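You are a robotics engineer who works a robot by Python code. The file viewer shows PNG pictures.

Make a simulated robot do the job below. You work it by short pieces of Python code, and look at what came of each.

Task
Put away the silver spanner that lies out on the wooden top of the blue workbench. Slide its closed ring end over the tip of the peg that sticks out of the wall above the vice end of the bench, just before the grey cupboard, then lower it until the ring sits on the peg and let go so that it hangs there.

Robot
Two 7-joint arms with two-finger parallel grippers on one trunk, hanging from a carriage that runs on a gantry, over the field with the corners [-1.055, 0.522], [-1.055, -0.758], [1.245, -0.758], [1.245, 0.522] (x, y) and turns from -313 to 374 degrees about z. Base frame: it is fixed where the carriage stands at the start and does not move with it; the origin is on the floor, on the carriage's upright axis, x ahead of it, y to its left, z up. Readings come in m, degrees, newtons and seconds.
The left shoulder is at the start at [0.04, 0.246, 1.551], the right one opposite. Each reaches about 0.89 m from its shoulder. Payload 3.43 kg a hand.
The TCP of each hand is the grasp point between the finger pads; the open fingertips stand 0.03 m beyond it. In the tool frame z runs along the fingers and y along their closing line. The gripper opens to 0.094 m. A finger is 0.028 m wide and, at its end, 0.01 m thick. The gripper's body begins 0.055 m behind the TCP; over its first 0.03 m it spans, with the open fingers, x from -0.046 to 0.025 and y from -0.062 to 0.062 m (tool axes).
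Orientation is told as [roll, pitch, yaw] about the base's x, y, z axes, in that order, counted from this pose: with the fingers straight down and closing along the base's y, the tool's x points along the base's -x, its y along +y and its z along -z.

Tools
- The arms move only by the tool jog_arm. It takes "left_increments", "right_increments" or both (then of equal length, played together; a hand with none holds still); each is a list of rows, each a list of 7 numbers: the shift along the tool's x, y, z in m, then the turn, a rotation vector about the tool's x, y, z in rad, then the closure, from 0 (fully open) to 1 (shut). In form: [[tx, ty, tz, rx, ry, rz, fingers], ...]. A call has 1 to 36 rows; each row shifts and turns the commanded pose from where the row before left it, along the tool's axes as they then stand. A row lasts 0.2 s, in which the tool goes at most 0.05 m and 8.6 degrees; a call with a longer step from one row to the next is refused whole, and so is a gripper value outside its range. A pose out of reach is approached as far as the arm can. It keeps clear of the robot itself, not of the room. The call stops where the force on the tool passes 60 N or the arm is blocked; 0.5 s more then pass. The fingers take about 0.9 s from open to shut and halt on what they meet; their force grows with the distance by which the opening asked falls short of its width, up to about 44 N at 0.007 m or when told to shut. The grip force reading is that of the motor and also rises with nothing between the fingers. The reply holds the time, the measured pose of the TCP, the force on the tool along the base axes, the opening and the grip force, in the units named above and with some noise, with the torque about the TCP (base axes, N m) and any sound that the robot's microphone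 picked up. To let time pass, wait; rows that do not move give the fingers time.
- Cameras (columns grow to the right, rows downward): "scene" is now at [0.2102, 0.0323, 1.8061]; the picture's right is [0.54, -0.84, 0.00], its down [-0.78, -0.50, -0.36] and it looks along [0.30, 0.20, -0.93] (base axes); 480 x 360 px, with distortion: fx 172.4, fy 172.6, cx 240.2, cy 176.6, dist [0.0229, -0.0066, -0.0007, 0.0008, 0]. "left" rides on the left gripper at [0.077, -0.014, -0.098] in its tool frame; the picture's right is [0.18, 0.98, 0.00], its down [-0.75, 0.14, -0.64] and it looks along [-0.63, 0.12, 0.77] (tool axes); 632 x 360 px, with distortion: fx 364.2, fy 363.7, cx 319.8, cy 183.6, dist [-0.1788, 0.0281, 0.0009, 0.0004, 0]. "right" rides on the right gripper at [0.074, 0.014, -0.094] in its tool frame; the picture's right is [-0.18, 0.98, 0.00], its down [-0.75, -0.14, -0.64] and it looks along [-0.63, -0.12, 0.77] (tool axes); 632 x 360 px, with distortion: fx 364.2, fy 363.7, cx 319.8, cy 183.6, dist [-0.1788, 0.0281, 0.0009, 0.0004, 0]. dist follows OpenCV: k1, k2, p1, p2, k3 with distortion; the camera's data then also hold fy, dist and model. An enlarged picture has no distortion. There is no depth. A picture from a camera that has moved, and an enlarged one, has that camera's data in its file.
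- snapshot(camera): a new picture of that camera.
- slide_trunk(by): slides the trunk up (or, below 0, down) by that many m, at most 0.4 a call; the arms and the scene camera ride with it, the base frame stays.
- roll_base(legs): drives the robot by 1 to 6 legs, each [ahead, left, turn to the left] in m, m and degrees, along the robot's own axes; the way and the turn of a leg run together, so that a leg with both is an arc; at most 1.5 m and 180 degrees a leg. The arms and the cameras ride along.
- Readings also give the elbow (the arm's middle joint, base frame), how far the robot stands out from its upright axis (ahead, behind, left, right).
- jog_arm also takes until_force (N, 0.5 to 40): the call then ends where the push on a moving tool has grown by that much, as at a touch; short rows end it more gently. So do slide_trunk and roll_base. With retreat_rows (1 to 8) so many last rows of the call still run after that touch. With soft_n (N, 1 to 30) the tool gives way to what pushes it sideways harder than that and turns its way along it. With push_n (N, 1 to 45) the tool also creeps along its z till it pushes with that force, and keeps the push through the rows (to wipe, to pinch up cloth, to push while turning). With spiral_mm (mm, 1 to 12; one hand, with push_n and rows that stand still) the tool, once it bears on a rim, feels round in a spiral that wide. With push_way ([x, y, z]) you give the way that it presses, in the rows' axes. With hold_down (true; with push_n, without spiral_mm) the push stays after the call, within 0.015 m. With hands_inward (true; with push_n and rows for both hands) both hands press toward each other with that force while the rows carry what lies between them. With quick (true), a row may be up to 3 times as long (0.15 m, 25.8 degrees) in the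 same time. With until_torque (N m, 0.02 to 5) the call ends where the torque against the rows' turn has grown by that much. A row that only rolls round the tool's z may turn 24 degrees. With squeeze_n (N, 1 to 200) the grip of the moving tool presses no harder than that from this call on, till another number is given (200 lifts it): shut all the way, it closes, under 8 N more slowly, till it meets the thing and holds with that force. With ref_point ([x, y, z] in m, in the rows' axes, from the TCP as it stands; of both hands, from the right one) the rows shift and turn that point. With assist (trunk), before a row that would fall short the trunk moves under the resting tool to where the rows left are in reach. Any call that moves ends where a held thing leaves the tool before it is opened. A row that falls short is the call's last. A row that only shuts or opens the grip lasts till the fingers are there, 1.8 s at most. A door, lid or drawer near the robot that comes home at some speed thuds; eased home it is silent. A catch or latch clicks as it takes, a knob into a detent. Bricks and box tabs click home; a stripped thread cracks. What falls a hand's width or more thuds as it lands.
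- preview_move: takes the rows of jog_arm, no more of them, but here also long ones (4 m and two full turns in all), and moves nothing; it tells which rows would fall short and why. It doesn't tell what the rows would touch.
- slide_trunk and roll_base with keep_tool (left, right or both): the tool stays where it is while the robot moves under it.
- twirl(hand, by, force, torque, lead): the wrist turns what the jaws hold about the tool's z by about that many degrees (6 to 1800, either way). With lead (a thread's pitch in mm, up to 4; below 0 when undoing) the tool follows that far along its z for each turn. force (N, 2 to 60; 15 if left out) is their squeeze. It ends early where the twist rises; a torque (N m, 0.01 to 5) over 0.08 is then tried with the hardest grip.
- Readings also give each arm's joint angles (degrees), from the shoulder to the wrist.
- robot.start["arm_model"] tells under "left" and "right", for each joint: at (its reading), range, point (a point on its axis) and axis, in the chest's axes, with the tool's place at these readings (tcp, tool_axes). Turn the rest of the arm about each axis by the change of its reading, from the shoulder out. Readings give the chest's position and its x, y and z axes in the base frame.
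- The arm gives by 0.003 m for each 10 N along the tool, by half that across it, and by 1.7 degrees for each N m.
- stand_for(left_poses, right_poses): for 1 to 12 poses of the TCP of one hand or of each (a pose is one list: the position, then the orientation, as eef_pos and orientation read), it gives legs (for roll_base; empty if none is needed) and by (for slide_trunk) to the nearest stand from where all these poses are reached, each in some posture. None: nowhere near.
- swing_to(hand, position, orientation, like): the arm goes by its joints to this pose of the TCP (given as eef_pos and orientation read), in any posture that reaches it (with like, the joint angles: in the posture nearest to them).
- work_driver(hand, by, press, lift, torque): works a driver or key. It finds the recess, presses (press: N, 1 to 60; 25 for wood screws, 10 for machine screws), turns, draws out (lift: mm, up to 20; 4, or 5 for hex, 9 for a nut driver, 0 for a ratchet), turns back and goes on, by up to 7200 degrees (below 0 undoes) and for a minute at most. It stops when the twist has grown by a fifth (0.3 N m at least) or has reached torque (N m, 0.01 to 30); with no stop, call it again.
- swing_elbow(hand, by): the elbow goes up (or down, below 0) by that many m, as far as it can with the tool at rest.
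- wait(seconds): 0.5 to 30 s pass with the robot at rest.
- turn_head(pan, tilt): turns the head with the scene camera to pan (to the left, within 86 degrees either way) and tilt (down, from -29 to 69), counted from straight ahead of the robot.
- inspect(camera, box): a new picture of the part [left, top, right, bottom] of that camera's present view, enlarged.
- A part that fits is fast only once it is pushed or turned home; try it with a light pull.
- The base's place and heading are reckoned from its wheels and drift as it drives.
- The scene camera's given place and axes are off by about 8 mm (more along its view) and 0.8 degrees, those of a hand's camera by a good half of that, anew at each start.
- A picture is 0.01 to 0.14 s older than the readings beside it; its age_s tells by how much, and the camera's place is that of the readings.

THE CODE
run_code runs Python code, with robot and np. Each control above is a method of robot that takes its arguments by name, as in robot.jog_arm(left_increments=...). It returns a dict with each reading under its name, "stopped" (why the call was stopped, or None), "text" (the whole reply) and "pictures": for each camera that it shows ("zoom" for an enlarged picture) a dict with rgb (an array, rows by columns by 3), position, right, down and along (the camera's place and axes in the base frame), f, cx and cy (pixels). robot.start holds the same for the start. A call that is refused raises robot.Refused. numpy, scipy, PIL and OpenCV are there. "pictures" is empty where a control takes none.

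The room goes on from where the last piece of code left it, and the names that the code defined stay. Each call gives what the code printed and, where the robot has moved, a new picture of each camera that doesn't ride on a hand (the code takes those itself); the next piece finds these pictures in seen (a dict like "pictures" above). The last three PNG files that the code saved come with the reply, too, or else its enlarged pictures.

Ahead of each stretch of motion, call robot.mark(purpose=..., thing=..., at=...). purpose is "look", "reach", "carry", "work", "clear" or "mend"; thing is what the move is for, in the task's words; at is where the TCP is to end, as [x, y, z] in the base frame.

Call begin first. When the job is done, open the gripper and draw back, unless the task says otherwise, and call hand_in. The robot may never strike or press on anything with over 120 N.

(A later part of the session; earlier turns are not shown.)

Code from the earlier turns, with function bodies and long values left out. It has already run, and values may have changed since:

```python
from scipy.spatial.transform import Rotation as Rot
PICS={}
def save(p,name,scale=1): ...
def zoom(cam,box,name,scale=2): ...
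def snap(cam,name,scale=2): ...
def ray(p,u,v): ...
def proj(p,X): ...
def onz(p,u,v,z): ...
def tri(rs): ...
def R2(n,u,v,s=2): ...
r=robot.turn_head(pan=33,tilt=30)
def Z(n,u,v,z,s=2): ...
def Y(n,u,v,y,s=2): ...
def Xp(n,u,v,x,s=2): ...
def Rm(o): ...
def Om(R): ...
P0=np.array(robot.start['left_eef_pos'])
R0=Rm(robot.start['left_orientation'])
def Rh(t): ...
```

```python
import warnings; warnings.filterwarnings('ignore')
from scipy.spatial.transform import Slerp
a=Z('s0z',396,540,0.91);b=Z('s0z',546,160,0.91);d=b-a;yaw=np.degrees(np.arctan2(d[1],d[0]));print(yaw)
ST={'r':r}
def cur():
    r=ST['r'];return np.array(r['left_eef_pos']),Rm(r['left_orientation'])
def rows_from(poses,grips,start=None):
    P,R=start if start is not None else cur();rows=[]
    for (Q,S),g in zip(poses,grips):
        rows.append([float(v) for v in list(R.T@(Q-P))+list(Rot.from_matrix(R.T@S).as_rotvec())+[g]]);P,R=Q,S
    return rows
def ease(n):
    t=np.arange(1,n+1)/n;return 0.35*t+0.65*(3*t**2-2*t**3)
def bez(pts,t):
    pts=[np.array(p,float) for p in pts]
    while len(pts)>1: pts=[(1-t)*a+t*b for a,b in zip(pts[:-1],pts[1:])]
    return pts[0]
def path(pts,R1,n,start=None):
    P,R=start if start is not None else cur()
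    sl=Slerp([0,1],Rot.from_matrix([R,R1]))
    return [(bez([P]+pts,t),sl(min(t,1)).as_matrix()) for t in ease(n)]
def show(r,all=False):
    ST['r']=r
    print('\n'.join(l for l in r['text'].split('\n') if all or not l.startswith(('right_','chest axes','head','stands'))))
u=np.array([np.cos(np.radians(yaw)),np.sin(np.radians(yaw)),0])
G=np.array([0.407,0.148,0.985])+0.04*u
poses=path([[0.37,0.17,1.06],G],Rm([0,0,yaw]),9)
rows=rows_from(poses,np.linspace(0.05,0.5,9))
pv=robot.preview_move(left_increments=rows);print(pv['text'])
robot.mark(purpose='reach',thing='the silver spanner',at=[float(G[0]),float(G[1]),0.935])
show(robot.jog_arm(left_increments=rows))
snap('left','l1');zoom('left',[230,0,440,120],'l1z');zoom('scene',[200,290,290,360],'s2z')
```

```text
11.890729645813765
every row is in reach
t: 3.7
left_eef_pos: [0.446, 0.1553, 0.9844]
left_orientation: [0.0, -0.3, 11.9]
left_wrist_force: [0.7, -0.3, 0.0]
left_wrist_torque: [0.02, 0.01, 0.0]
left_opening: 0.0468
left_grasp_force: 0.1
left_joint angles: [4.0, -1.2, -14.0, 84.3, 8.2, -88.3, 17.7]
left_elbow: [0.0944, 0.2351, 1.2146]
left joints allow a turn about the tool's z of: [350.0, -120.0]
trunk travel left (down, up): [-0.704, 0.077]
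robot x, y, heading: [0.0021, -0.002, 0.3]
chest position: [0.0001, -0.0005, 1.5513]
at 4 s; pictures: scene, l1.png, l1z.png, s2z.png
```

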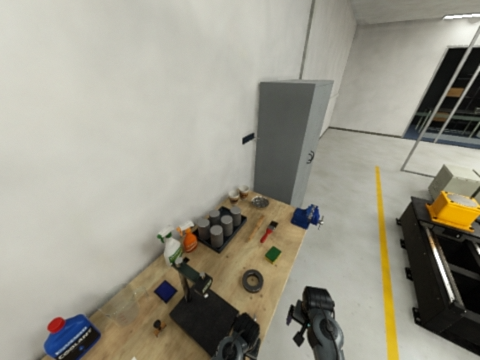

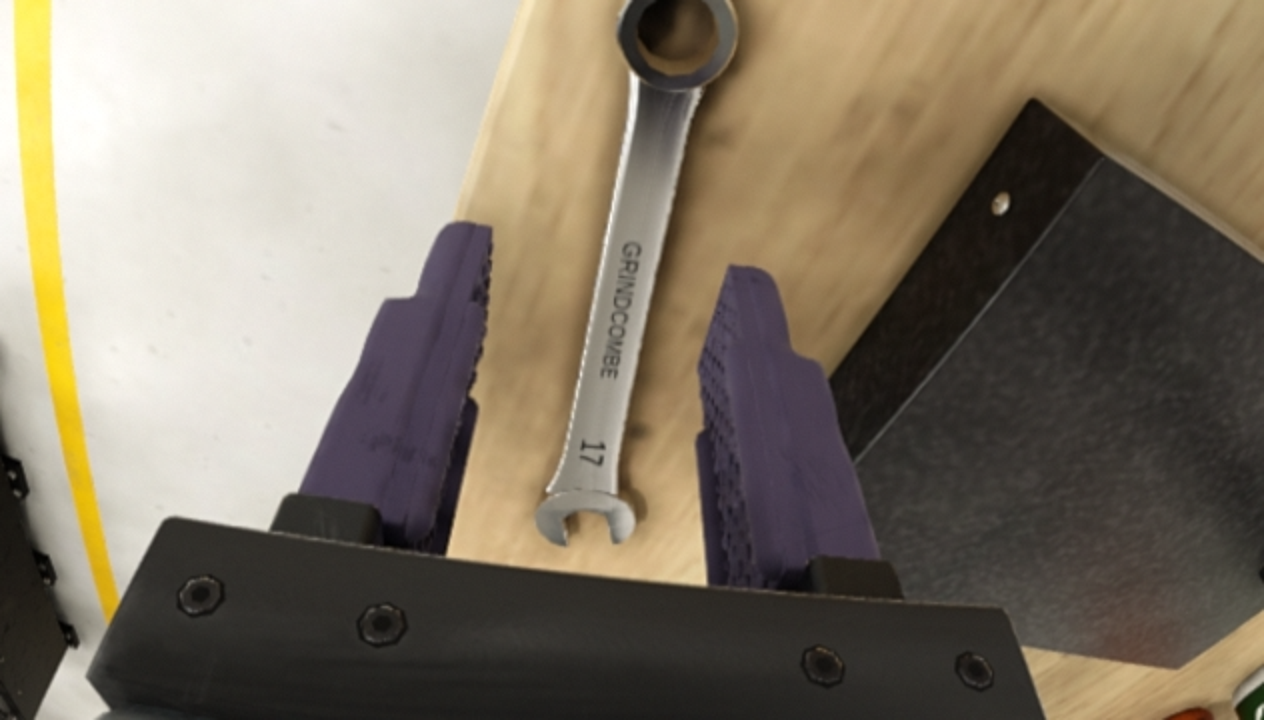

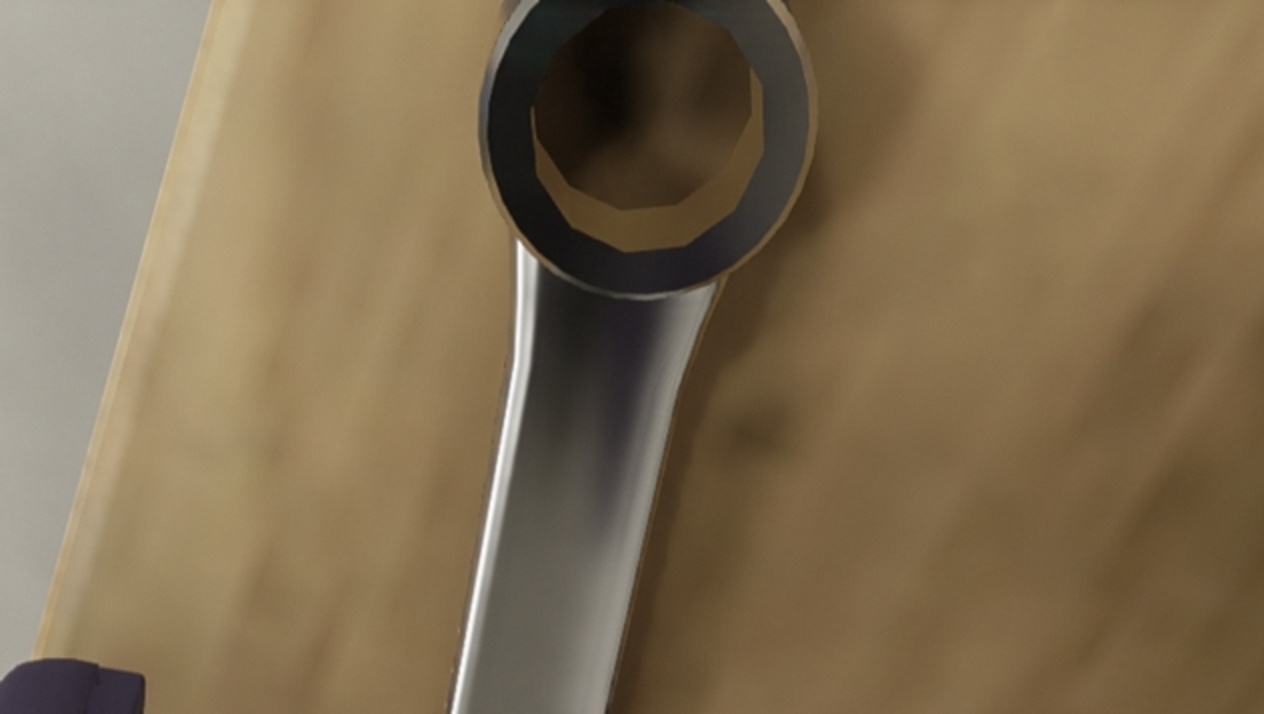

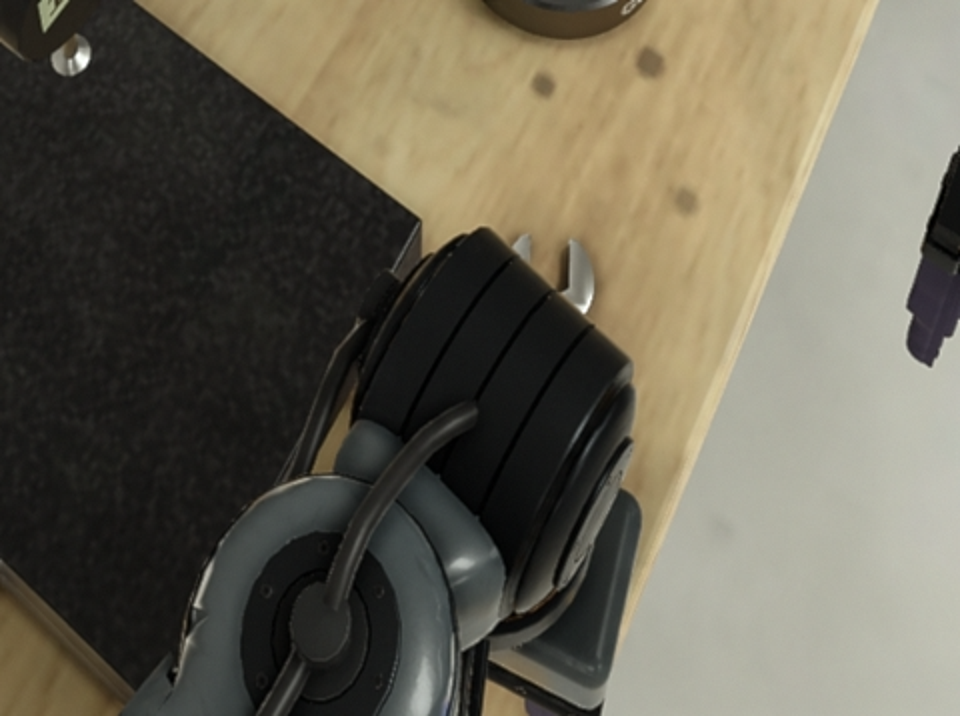

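```python
zoom('left',[200,90,420,290],'l1z2')
ring,e=tri([R2('l0z',511,319),R2('l1z',648,127)]);print(ring,e)
print(tri([R2('l0z2',617,398),R2('l1',613,543)]),tri([R2('l0z2',521,418),R2('l1',566,546)]))
print('knot',tri([R2('l0z',765,475),R2('l1z',752,432)]),tri([R2('l0z2',537,132),R2('l1',634,432)]))
P,R=cur()
for n,l,r_ in [('l1z',(514,250),(724,280)),('l1z',(509,365),(681,395)),('l1z',(485,500),(650,530)),('l1z',(452,685),(611,712)),('l1',(597,290),(650,298)),('l1',(576,400),(629,406)),('l1',(565,450),(622,456))]:
    A=Z(n,*l,0.908);B=Z(n,*r_,0.908);print(R.T@((A+B)/2-P),np.linalg.norm(A-B))
print('ring in tool',R.T@(ring-P),'hole',np.linalg.norm(Z('l1z',531,108,ring[2])-Z('l1z',764,148,ring[2])),'outer',np.linalg.norm(Z('l1z',479,110,ring[2])-Z('l1z',817,130,ring[2])))
# finger tip corners
for uv,s in [((491,226),-1),((729,265),1),((697,370),1)]:
    o,w=R2('l1',*uv);o=R.T@(o-P);w=R.T@w;print(o+w*(0.03-o[2])/w[2])
```

```text
[0.4078 0.1487 0.9163] [0.0009545829100150974, 0.0009545829100151074]
(array([0.5919, 0.2044, 0.9117]), [0.0005914360199903389, 0.0005914360199903032]) (array([0.5997, 0.1878, 0.9124]), [0.00044971561443393613, 0.00044971561443368844])
knot (array([0.4313, 0.1708, 0.9034]), [0.0008980345630842619, 0.0008980345630842689]) (array([0.5385, 0.1916, 0.9035]), [5.6826388876472664e-05, 5.682638887642915e-05])
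[0.0248 0.0024 0.0763] 0.018461522514066794
[0.0145 0.0024 0.0763] 0.015787418539493753
[0.0014 0.0025 0.0764] 0.015887182629083722
[-0.0185  0.0027  0.0765] 0.016328683794118812
[-0.0385  0.0027  0.0766] 0.01545817132394291
[-0.082   0.0032  0.0768] 0.01736351028217125
[-0.1061  0.0037  0.077 ] 0.019903808091789214
ring in tool [0.0391 0.0014 0.0679] hole 0.018768274687343243 outer 0.026764311240456088
[ 0.0041 -0.0306  0.03  ]
[0.0038 0.0181 0.03  ]
[-0.0248  0.0182  0.03  ]
at 4 s; pictures: l1z2.png
```

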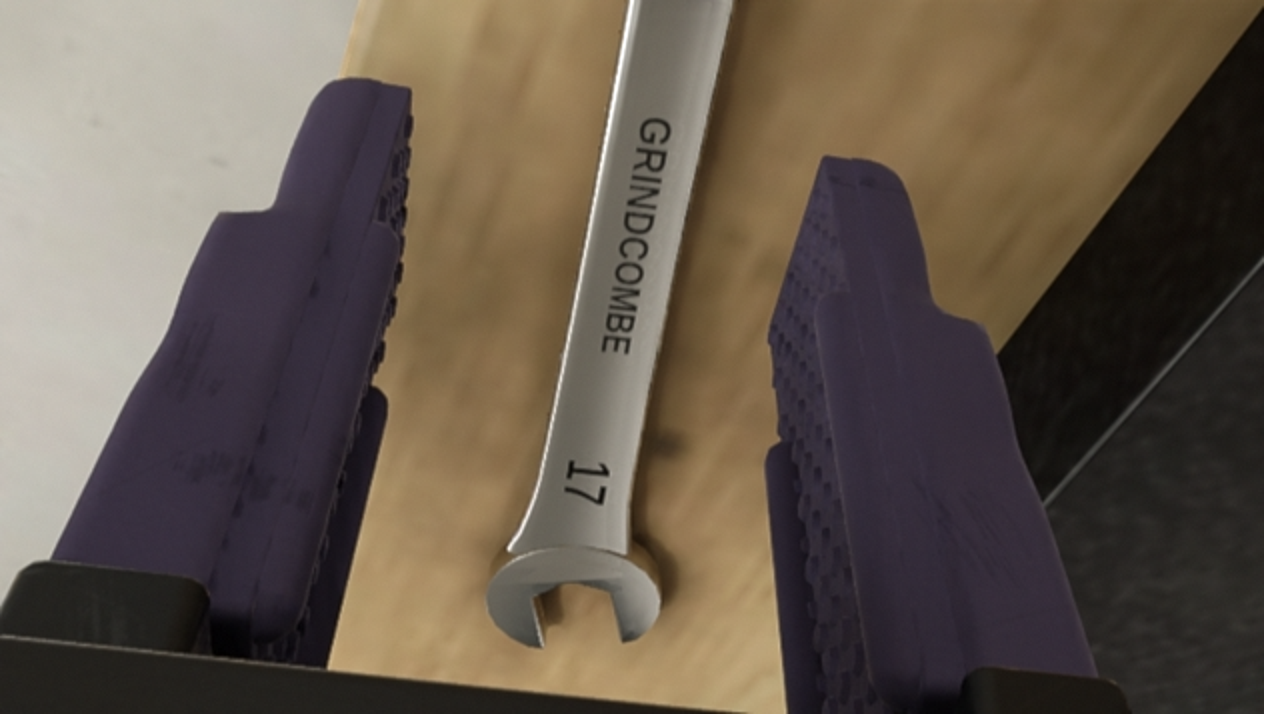

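```python
def toolray(n,uv,P,R,s=2):
    o,w=R2(n,*uv,s);return R.T@(o-P),R.T@w
def pair(n,a,b,width,P,R):
    o,wa=toolray(n,a,P,R);o,wb=toolray(n,b,P,R)
    A=wa/wa[2];B=wb/wb[2];t=width/(B[1]-A[1]);return o+A*t,o+B*t,o+(A+B)*t/2,B[1]-A[1]
P1,R1=cur()
print(pair('l1z2',(411,88),(823,156),0.0468,P1,R1))
print(pair('l0',(377,210),(835,283),0.0938,P0,R0))
Pr=np.array(robot.start['right_eef_pos']);Rr=Rm(robot.start['right_orientation'])
print(pair('r0',(416,242),(860,170),0.0938,Pr,Rr))
o,w=toolray('r0',(456,340),Pr,Rr);print(o+w*(0.03-o[2])/w[2])
o,w=toolray('l0',(796,378),P0,R0);print(o+w*(0.027-o[2])/w[2])
print('screws',pair('l0',(201,595),(974,670),0.07,P0,R0),pair('r0',(256,577),(994,500),0.07,Pr,Rr),sep='\n')
print('screws',pair('l0',(382,624),(822,666),0.038,P0,R0),pair('r0',(397,567),(814,526),0.038,Pr,Rr),sep='\n')
snap('right','r1')
```

```text
(array([ 0.0063, -0.0297,  0.026 ]), array([0.0062, 0.0171, 0.026 ]), array([ 0.0063, -0.0063,  0.026 ]), np.float64(0.3794893341249699))
(array([ 0.0052, -0.0548,  0.0283]), array([0.0051, 0.039 , 0.0283]), array([ 0.0051, -0.0079,  0.0283]), np.float64(0.7464321630427887))
(array([ 0.0053, -0.047 ,  0.038 ]), array([0.0048, 0.0468, 0.038 ]), array([ 0.005 , -0.0001,  0.038 ]), np.float64(0.6991813232461258))
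[-0.0162 -0.0437  0.03  ]
[-0.0205  0.0386  0.027 ]
screws
(array([ 0.0217, -0.0433, -0.0668]), array([ 0.0224,  0.0267, -0.0668]), array([ 0.022 , -0.0083, -0.0668]), np.float64(2.285744105526461))
(array([ 0.0214, -0.0342, -0.0579]), array([ 0.0209,  0.0358, -0.0579]), array([ 0.0211,  0.0008, -0.0579]), np.float64(1.8281381782338357))
screws
(array([ 0.0225, -0.0272, -0.0671]), array([ 0.0227,  0.0108, -0.0671]), array([ 0.0226, -0.0082, -0.0671]), np.float64(1.2549561399678757))
(array([ 0.0218, -0.0181, -0.0582]), array([ 0.0213,  0.0199, -0.0582]), array([ 0.0215,  0.0009, -0.0582]), np.float64(0.9997430706772821))
at 4 s; pictures: r1.png
```

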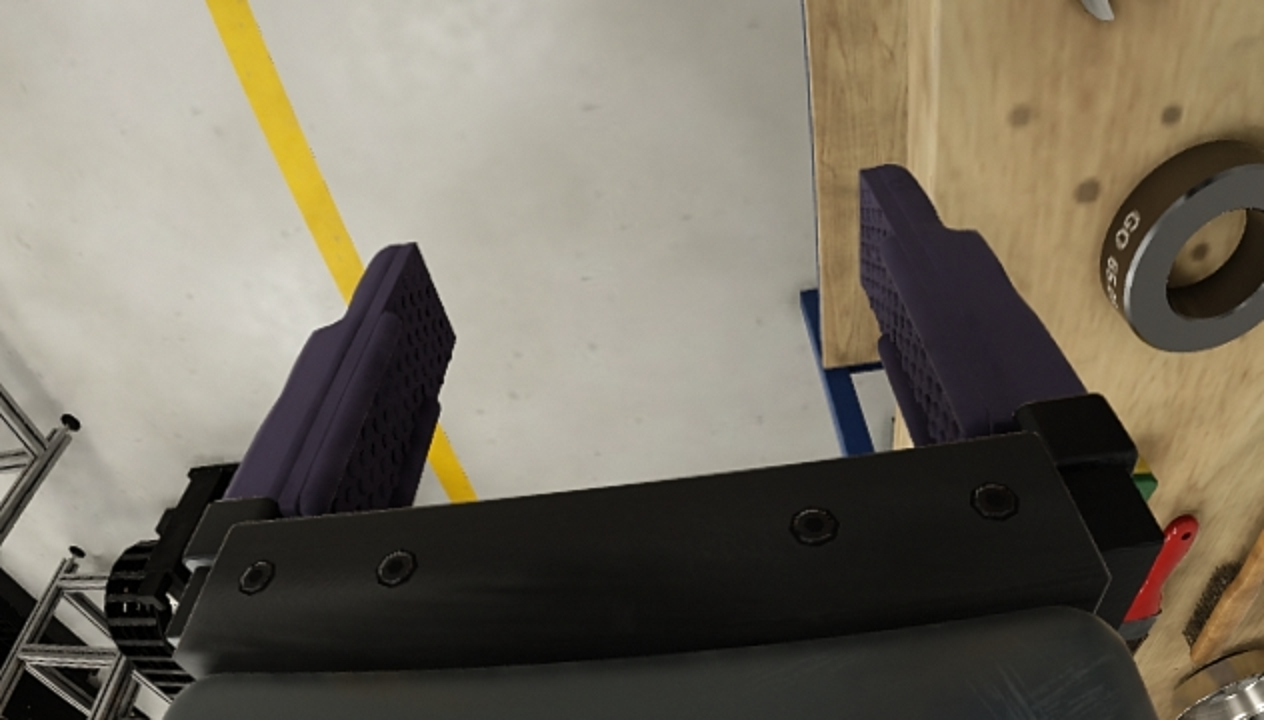

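```python
CAMOFF=np.array([0,0.0072,0])
P,R=cur()
G=P+R@np.array([-0.001,0.0097,0.05]);G[2]=0.941
Rg=Rm([0,0,12.3])
poses=path([[G[0],G[1],0.965],G],Rg,5)
robot.mark(purpose='reach',thing='the silver spanner',at=[float(G[0]),float(G[1]),0.9345])
show(robot.jog_arm(left_increments=rows_from(poses,[0.5,0.52,0.56,0.6,0.64])))
P,R=cur()
poses=[(np.array([G[0],G[1],z]),Rg) for z in np.linspace(P[2],0.9345,5)[1:]]
r=robot.jog_arm(left_increments=rows_from(poses,[0.64]*4),until_force=3);show(r)
snap('left','l2')
if not r['stopped'] and abs(r['left_wrist_force'][2])<3:
    show(robot.jog_arm(left_increments=[[0,0,0,0,0,0,1.0]]))
    snap('left','l3')
```

```text
t: 5.1
left_eef_pos: [0.446, 0.1652, 0.942]
left_orientation: [-0.1, 0.2, 12.1]
left_wrist_force: [-0.6, 0.2, 0.9]
left_wrist_torque: [0.0, 0.01, 0.0]
left_opening: 0.034
left_grasp_force: 0.0
left_joint angles: [4.8, -2.2, -11.2, 76.3, 7.1, -81.6, 16.5]
left_elbow: [0.0983, 0.2264, 1.2151]
left joints allow a turn about the tool's z of: [340.0, -80.0]
trunk travel left (down, up): [-0.704, 0.077]
robot x, y, heading: [0.0021, -0.002, 0.3]
chest position: [0.0001, -0.0005, 1.5513]
t: 6.3
left_eef_pos: [0.4426, 0.1656, 0.9355]
left_orientation: [-0.1, 0.1, 12.1]
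left_wrist_force: [0.8, 0.6, -0.3]
left_wrist_torque: [0.01, 0.02, 0.01]
left_opening: 0.034
left_grasp_force: 0.1
left_joint angles: [4.9, -2.3, -10.9, 75.3, 7.0, -80.6, 16.5]
left_elbow: [0.0983, 0.2264, 1.2151]
left joints allow a turn about the tool's z of: [340.0, -70.0]
trunk travel left (down, up): [-0.704, 0.077]
robot x, y, heading: [0.0021, -0.002, 0.3]
chest position: [0.0001, -0.0005, 1.5513]
t: 7.1
left_eef_pos: [0.4426, 0.1657, 0.9355]
left_orientation: [-0.2, 0.3, 12.7]
left_wrist_force: [0.3, 0.1, 0.5]
left_mean force: [-0.29, 0.24, 0.09]
left_wrist_torque: [0.01, 0.0, 0.0]
left_opening: 0.0172
left_grasp_force: 44.5
left_joint angles: [4.9, -2.3, -11.0, 75.3, 7.2, -80.5, 16.7]
left_elbow: [0.0983, 0.2264, 1.2151]
left joints allow a turn about the tool's z of: [340.0, -70.0]
trunk travel left (down, up): [-0.704, 0.077]
robot x, y, heading: [0.0021, -0.002, 0.3]
chest position: [0.0001, -0.0005, 1.5513]
at 7 s; pictures: scene, l2.png, l3.png
```

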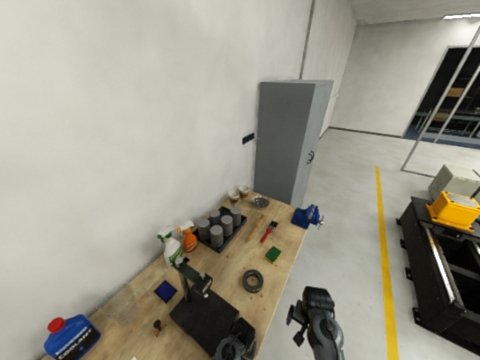

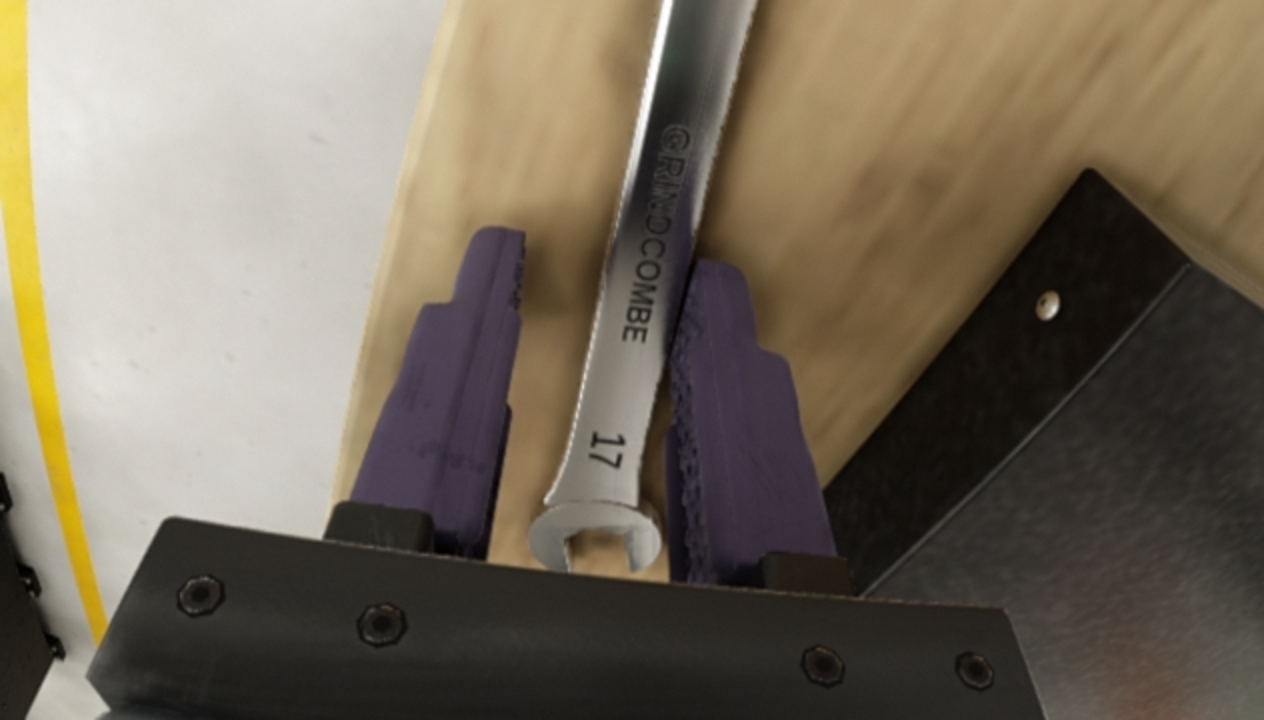

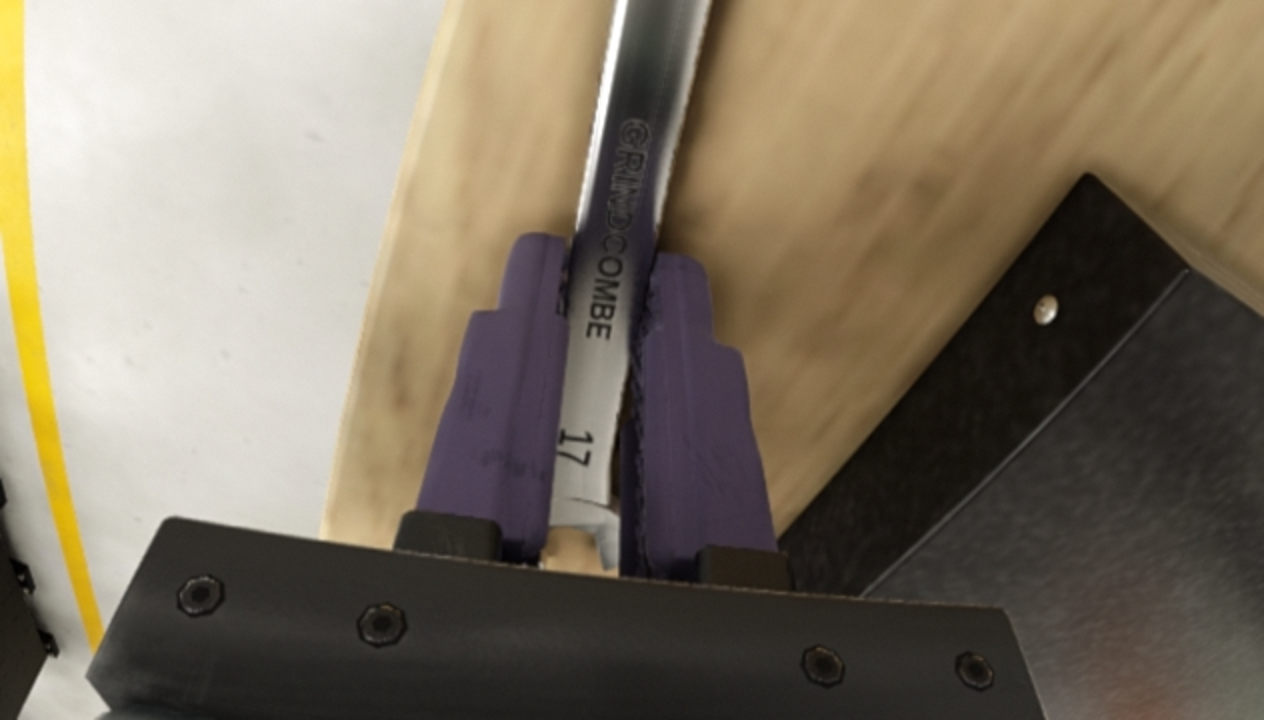

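```python
P3,R3=cur()
for nm,a,b in [('G',(631,250),(673,138)),('17',(592,453),(607,450)),('jaw',(566,546),(569,572))]:
    print(nm,Z('l1',*a,0.911),Z('l2',*b,0.911))
print('screw',tri([R2('l1',1001,203),R2('l2',1047,304)]),'corner',Z('l1',1033,98,0.903),Z('l2',1088,168,0.903))
zoom('left',[220,20,420,260],'l3z');zoom('scene',[170,270,300,360],'s3z');snap('right','r3')
```

```text
G [0.4674 0.1618 0.911 ] [0.4126 0.1597 0.911 ]
17 [0.5466 0.1794 0.911 ] [0.4899 0.1774 0.911 ]
jaw [0.6009 0.1882 0.911 ] [0.5419 0.1857 0.911 ]
screw (array([0.4132, 0.2477, 0.9112]), [0.0007725537145840213, 0.0007725537145841042]) corner [0.3869 0.2417 0.903 ] [0.385  0.2407 0.903 ]
at 7 s; pictures: l3z.png, s3z.png, r3.png
```

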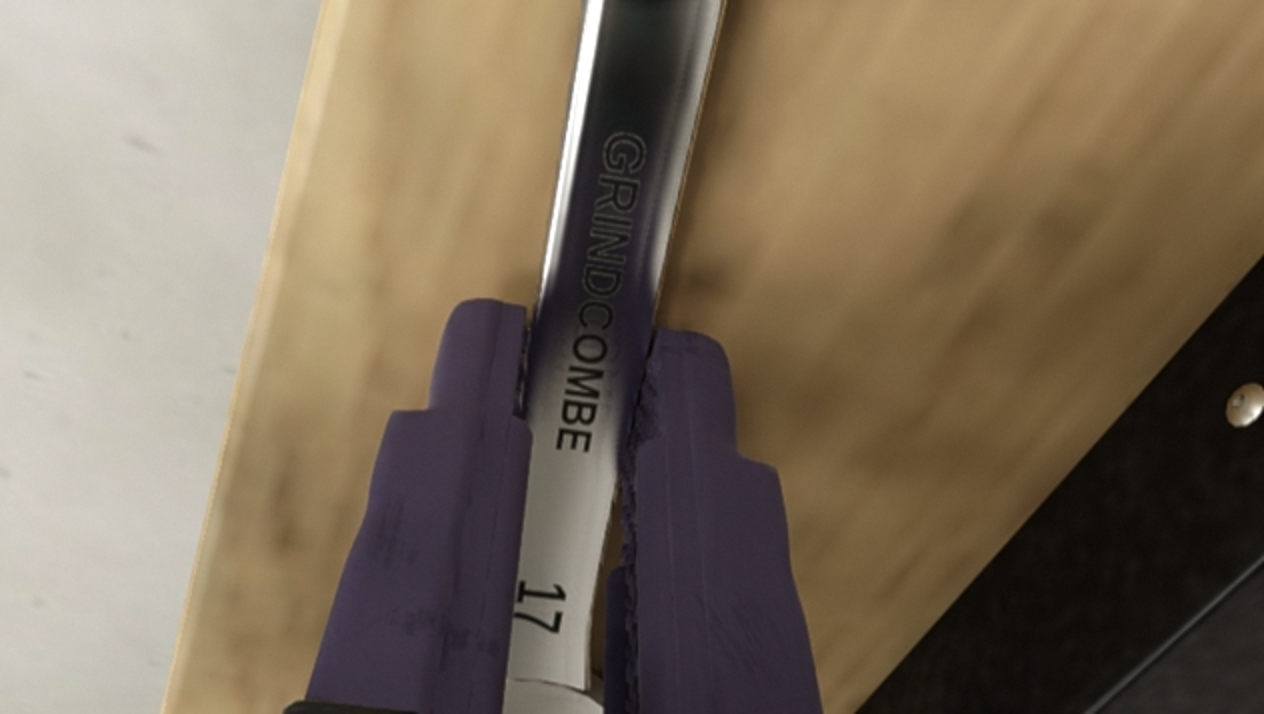

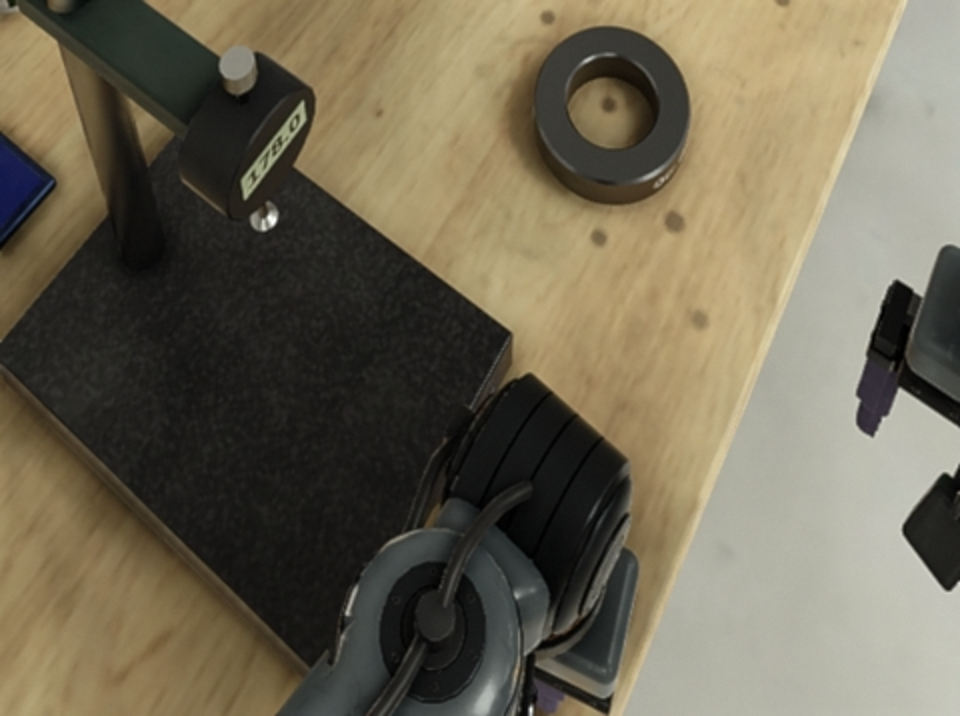

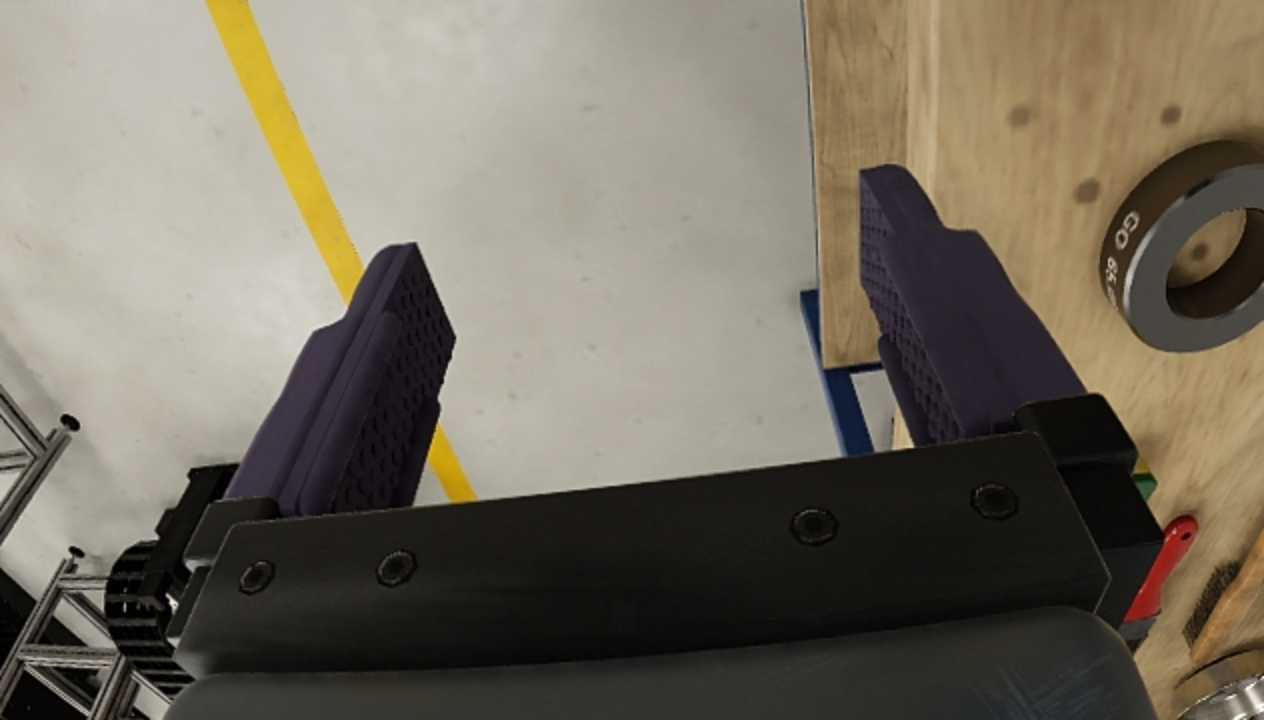

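```python
from scipy.optimize import least_squares
for nm,uv,dd in [('G',(634,133),np.linalg.norm((Z('l1',631,250,0.9115)-ring)[:2])),('17',(575,447),np.linalg.norm((Z('l1',592,453,0.9115)-ring)[:2]))]:
    q=R3.T@(Z('l3',*uv,0.9115)-P3);print(nm,q,dd,q[0]+dd)
print('cupboard',Y('s1z',630,100,0.84),Xp('s1z2',820,20,1.77))
M=robot.start['arm_model']['left']
def fk(q):
    pts=np.array(M['point']+[M['tcp']],float);ax=np.array(M['axis'],float);T=np.array(M['tool_axes'],float)
    for i in range(7):
        Q=Rot.from_rotvec(ax[i]/np.linalg.norm(ax[i])*np.radians(q[i]-M['at'][i])).as_matrix()
        pts[i+1:]=(pts[i+1:]-pts[i])@Q.T+pts[i];ax[i+1:]=ax[i+1:]@Q.T;T=T@Q.T
    return pts+np.array([0,0,1.5513]),T.T
rng=np.array(M['range'])
def ik(P,R,q0):
    def f(q):
        p,T=fk(q);return np.r_[(p[-1]-P)*100,Rot.from_matrix(T@R.T).as_rotvec()*20,(q-q0)*0.001]
    s=least_squares(f,q0,bounds=(rng[:,0],rng[:,1]));return s.x.round(0),np.abs(s.fun[:6]).max().round(2),fk(s.x)[0][3].round(2)
q0=np.array(ST['r']['left_joint angles']);print(fk(q0)[0][-1])
for Pp,t in [((0.4,0.5,1.3),22),((0.4,0.6,1.28),0),((0.4,0.5,1.28),0),((0.4,0.45,1.42),0),((0.35,0.6,1.3),22),((0.35,0.7,1.28),0),((0.35,0.55,1.28),0),((0.3,0.5,1.42),0)]:
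    print(Pp,t,ik(np.array(Pp),Rh(t),q0))
for Pp,o in [((0.5,0.3,1.42),[0,-75,40]),((0.45,0.38,1.44),[0,-80,60]),((0.5,0.2,1.3),[0,-60,25]),((0.32,0.5,1.45),[0,-88,85])]:
    print(Pp,o,Rm(o)[:,2],ik(np.array(Pp),Rm(o),q0))
```

```text
G [ 0.0285 -0.007   0.0242] 0.06076172352089096 0.08922463595173645
17 [-0.0505 -0.007   0.0238] 0.14161106959387673 0.09109461356469808
cupboard [1.7614 0.84   1.4604] [1.77   0.3804 1.6064]
[0.4448 0.166  0.9366]
(0.4, 0.5, 1.3) 22 (array([   4.,   67.,  -25.,  123.,   -0., -115.,  -69.]), np.float64(2.78), array([0.08, 0.55, 1.41]))
(0.4, 0.6, 1.28) 0 (array([  53.,   77.,  -90.,  106.,   -0., -115.,  -53.]), np.float64(1.17), array([0.13, 0.57, 1.49]))
(0.4, 0.5, 1.28) 0 (array([  53.,   75.,  -90.,  117.,   -0., -115.,  -53.]), np.float64(4.58), array([0.13, 0.57, 1.48]))
(0.4, 0.45, 1.42) 0 (array([  68.,   86.,  -88.,  136.,   -0., -115.,  -70.]), np.float64(8.11), array([0.09, 0.58, 1.53]))
(0.35, 0.6, 1.3) 22 (array([ -14.,   50.,   15.,  119.,  -43., -115.,  -55.]), np.float64(0.0), array([0.02, 0.51, 1.34]))
(0.35, 0.7, 1.28) 0 (array([  -5.,   76.,  -19.,  100.,  -43., -109.,  -24.]), np.float64(0.0), array([0.06, 0.57, 1.46]))
(0.35, 0.55, 1.28) 0 (array([  48.,   83.,  -89.,  120.,   -0., -115.,  -49.]), np.float64(3.1), array([0.09, 0.58, 1.5 ]))
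(0.3, 0.5, 1.42) 0 (array([ -66.,   72.,   49.,  144.,  -17., -115.,  -62.]), np.float64(5.15), array([-0.02,  0.58,  1.5 ]))
(0.5, 0.3, 1.42) [0, -75, 40] [ 0.7399  0.6209 -0.2588] (array([  37.,   48.,  -40.,  133.,  -35., -114.,  106.]), np.float64(0.0), array([0.21, 0.48, 1.37]))
(0.45, 0.38, 1.44) [0, -80, 60] [ 0.4924  0.8529 -0.1736] (array([  65.,   73.,  -79.,  138.,   -0., -115.,  101.]), np.float64(2.78), array([0.16, 0.56, 1.5 ]))
(0.5, 0.2, 1.3) [0, -60, 25] [ 0.7849  0.366  -0.5   ] (array([  40.,   44.,  -61.,  127.,  -22., -101.,  104.]), np.float64(0.0), array([0.22, 0.46, 1.36]))
(0.32, 0.5, 1.45) [0, -88, 85] [ 0.0871  0.9956 -0.0349] (array([ -66.,   76.,   53.,  144.,  -12., -115.,  111.]), np.float64(4.19), array([-0.01,  0.58,  1.51]))
at 7 s; pictures: none, as the robot has not moved
```

```python
for Pp,t in [((0.4,0.66,1.3),22),((0.4,0.78,1.28),0),((0.4,0.66,1.28),0),((0.4,0.62,1.42),10),((0.3,0.66,1.3),22),((0.3,0.78,1.28),0)]:
    for qq in [q0,np.array([20,20,40,80,-40,-20,-170.]),np.array([20,20,40,80,40,-20,100.])]:
        print(Pp,t,ik(np.array(Pp),Rh(t),qq))
def lin(wps,start=None,step=0.045,astep=8):
    P,R=start if start is not None else cur();out=[]
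    for Q,S in wps:
        n=int(max(1,np.ceil(max(np.linalg.norm(Q-P)/step,np.degrees(Rot.from_matrix(R.T@S).magnitude())/astep))))
        sl=Slerp([0,1],Rot.from_matrix([R,S]))
        out+=[(P+(Q-P)*k/n,sl(k/n).as_matrix()) for k in range(1,n+1)];P,R=Q,S
    return out
A=np.array
for x,dy in [(0.4,0),(0.33,0),(0.33,0.06),(0.45,0)]:
    ps=lin([(A([0.44,0.165,1.05]),R3),(A([0.44,0.2,1.4]),Rm([0,20,-50])),(A([x,0.62+dy,1.44]),Rh(22)),(A([x,0.68+dy,1.31]),Rh(22)),(A([x,0.78+dy,1.28]),Rh(0)),(A([x,0.66+dy,1.28]),Rh(0))],step=0.06,astep=12)
    print(x,dy,len(ps),robot.preview_move(left_increments=rows_from(ps,[1]*len(ps)))['text'])
```

```text
(0.4, 0.66, 1.3) 22 (array([  -3.,   56.,    9.,  104.,  -46., -106.,  -51.]), np.float64(0.0), array([0.06, 0.53, 1.37]))
(0.4, 0.66, 1.3) 22 (array([  -2.,   45.,   -4.,  100.,   84.,  -67., -172.]), np.float64(3.82), array([0.06, 0.49, 1.31]))
(0.4, 0.66, 1.3) 22 (array([ 32., -10.,  44., 102.,  60., -15., 137.]), np.float64(0.0), array([0.24, 0.21, 1.28]))
(0.4, 0.78, 1.28) 0 (array([ 53.,  78., -83.,  80., -36., -92., -24.]), np.float64(0.0), array([0.12, 0.57, 1.49]))
(0.4, 0.78, 1.28) 0 (array([  12.,   30.,   10.,   72.,   70.,  -25., -172.]), np.float64(0.0), array([0.13, 0.42, 1.27]))
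(0.4, 0.78, 1.28) 0 (array([ 30.,   2.,  55.,  80.,  35.,   6., 155.]), np.float64(0.0), array([0.23, 0.28, 1.27]))
(0.4, 0.66, 1.28) 0 (array([  14.,   68.,  -32.,   95.,  -48., -115.,  -25.]), np.float64(0.0), array([0.1 , 0.55, 1.42]))
(0.4, 0.66, 1.28) 0 (array([   5.,   26.,   -1.,   85.,   84.,  -22., -172.]), np.float64(1.96), array([0.1 , 0.39, 1.25]))
(0.4, 0.66, 1.28) 0 (array([ 22., -11.,  43.,  96.,  46.,   7., 154.]), np.float64(0.0), array([0.19, 0.2 , 1.25]))
(0.4, 0.62, 1.42) 10 (array([  -8.,   80.,   -3.,  118.,   -0., -115.,  -80.]), np.float64(0.6), array([0.06, 0.58, 1.49]))
(0.4, 0.62, 1.42) 10 (array([ -13.,   59.,    3.,  117.,   84.,  -69., -172.]), np.float64(8.08), array([0.03, 0.54, 1.38]))
(0.4, 0.62, 1.42) 10 (array([ 34., -11.,  32., 114.,  64.,  -8., 126.]), np.float64(0.0), array([0.25, 0.2 , 1.29]))
(0.3, 0.66, 1.3) 22 (array([ -29.,   49.,   33.,  120.,  -52., -105.,  -49.]), np.float64(0.0), array([-0.04,  0.51,  1.36]))
(0.3, 0.66, 1.3) 22 (array([ -26.,   42.,   13.,  118.,   84.,  -65., -172.]), np.float64(3.67), array([-0.04,  0.48,  1.32]))
(0.3, 0.66, 1.3) 22 (array([ 22., -12.,  48., 119.,  58., -26., 134.]), np.float64(0.0), array([0.19, 0.2 , 1.25]))
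(0.3, 0.78, 1.28) 0 (array([-21.,  85., -10.,  92., -58., -96.,  -1.]), np.float64(0.0), array([0.06, 0.58, 1.51]))
(0.3, 0.78, 1.28) 0 (array([  -8.,   29.,   20.,   90.,   70.,  -29., -172.]), np.float64(0.0), array([0.03, 0.42, 1.26]))
(0.3, 0.78, 1.28) 0 (array([ 18.,  -1.,  59.,  96.,  31.,  -4., 159.]), np.float64(0.0), array([0.16, 0.27, 1.23]))
0.4 0 23 left hand would fall short: row 11, 12, 13, 14, 15, 16, 17, 18, 19, 20, 21, 22, 23 (row 11: joint 3, 5 at its end (1 is at the shoulder); short by 0.027 m and 4.0 degrees; another posture of the arm reaches the last pose; with assist the robot looks for a place from which the rows are in reach)
0.33 0 23 left hand would fall short: row 11, 12, 13, 14, 15, 16, 17, 18, 19, 20, 21, 22, 23 (row 11: joint 3, 5 at its end (1 is at the shoulder); short by 0.019 m and 3.0 degrees; another posture of the arm reaches the last pose; with assist the robot looks for a place from which the rows are in reach)
0.33 0.06 25 left hand would fall short: row 11, 12, 13, 14, 15, 16, 17, 18, 19, 20, 21, 22, 23, 24, 25 (row 11: joint 3, 5 at its end (1 is at the shoulder); short by 0.018 m and 2.0 degrees; another posture of the arm reaches the last pose; with assist the robot looks for a place from which the rows are in reach)
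0.45 0 23 left hand would fall short: row 11, 12, 13, 14, 15, 16, 17, 18, 19, 20, 21, 22, 23 (row 11: joint 3, 5 at its end (1 is at the shoulder); short by 0.033 m and 5.0 degrees; another posture of the arm reaches the last pose; with assist the robot looks for a place from which the rows are in reach)
at 7 s; pictures: scene
```

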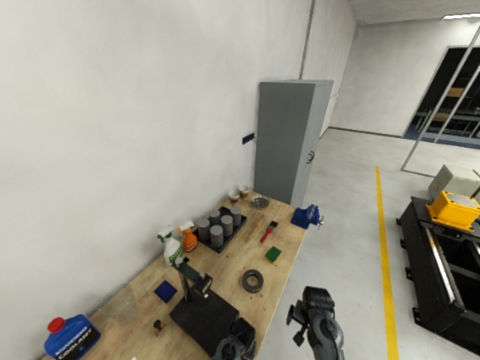

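```python
C=A([0.445,0.15,1.17])
poses=path([[P3[0],P3[1],1.02],C],R3,9)
robot.mark(purpose='carry',thing='the silver spanner',at=[float(v) for v in C])
show(robot.jog_arm(left_increments=rows_from(poses,[1]*9)),all=True)
zoom('left',[220,20,420,260],'l4z')
```

```text
t: 11.9
left_eef_pos: [0.4472, 0.1472, 1.1687]
left_orientation: [0.2, 0.2, 12.6]
left_wrist_force: [-0.4, -0.3, -1.2]
left_wrist_torque: [0.05, -0.02, -0.01]
left_opening: 0.0172
left_grasp_force: 44.0
left_joint angles: [76.0, 32.5, -91.6, 99.7, -83.1, -13.0, 169.3]
left_elbow: [0.3328, 0.4008, 1.4771]
right_eef_pos: [0.5863, -0.0018, 1.0914]
right_orientation: [0.0, 0.1, 0.0]
right_wrist_force: [1.1, 0.3, -0.9]
right_wrist_torque: [0.0, 0.04, -0.04]
right_opening: 0.0938
right_grasp_force: 0.0
right_joint angles: [36.4, -14.8, -19.2, 52.3, -0.3, -91.2, 24.4]
right_elbow: [0.2541, -0.1515, 1.3075]
left joints allow a turn about the tool's z of: [360.0, 0.0]
trunk travel left (down, up): [-0.704, 0.077]
robot x, y, heading: [0.0021, -0.002, 0.3]
stands out: [0.637, 0.094, 0.468, 0.316]
chest position: [-0.0, -0.0006, 1.5515]
chest axes: [[1.0, 0.0, -0.0002], [0.0, 1.0, -0.0001], [0.0002, 0.0001, 1.0]]
head pan, tilt: [33.0, 30.1]
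at 12 s; pictures: scene, l4z.png
```

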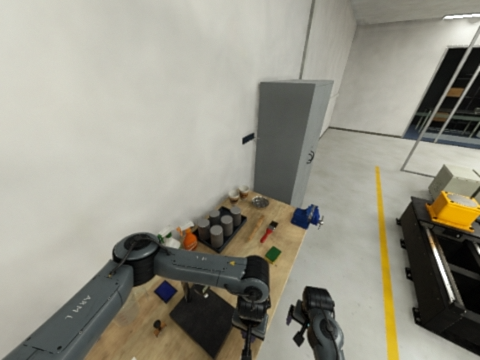

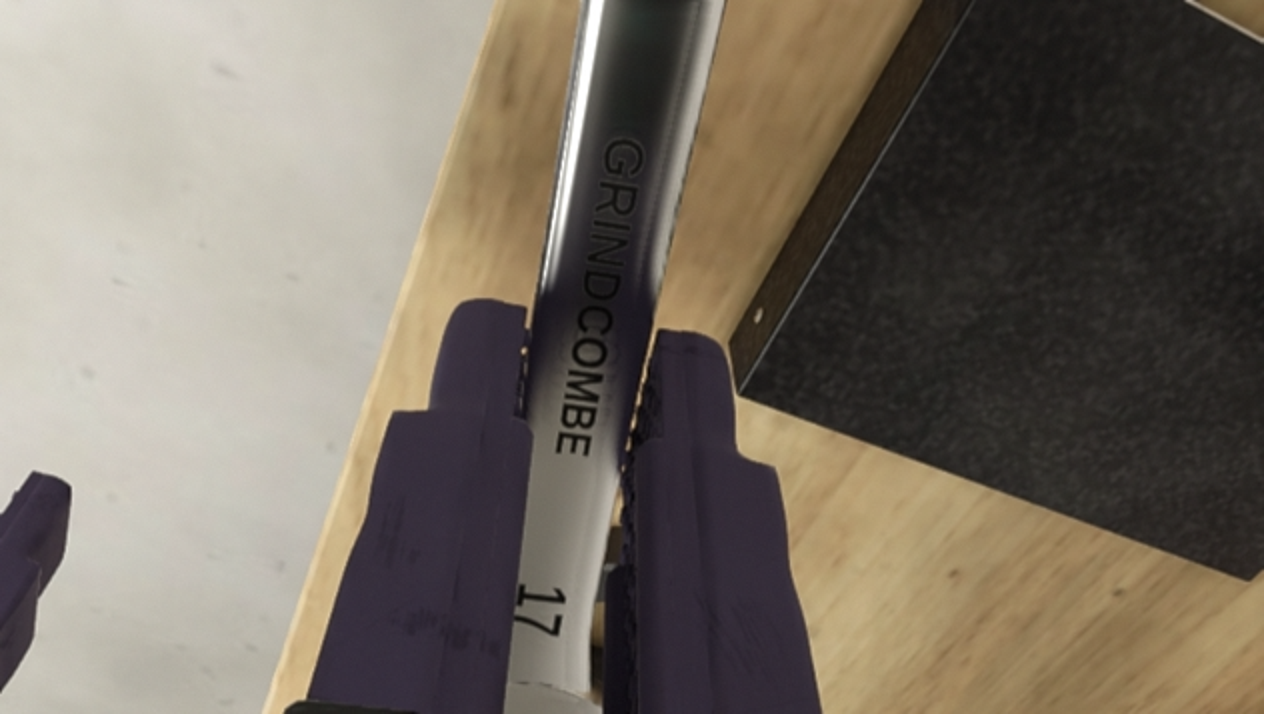

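```python
zoom('scene',[140,235,300,355],'s4z')
print(fk(np.array(ST['r']['left_joint angles']))[0])
snap('left','l4')
```

```text
[[0.04   0.1732 1.5513]
 [0.04   0.2462 1.5513]
 [0.1232 0.3008 1.5306]
 [0.3333 0.4018 1.4773]
 [0.4657 0.1531 1.4362]
 [0.4494 0.1463 1.3601]
 [0.4492 0.1464 1.3051]
 [0.4488 0.1466 1.1701]]
at 12 s; pictures: s4z.png, l4.png
```

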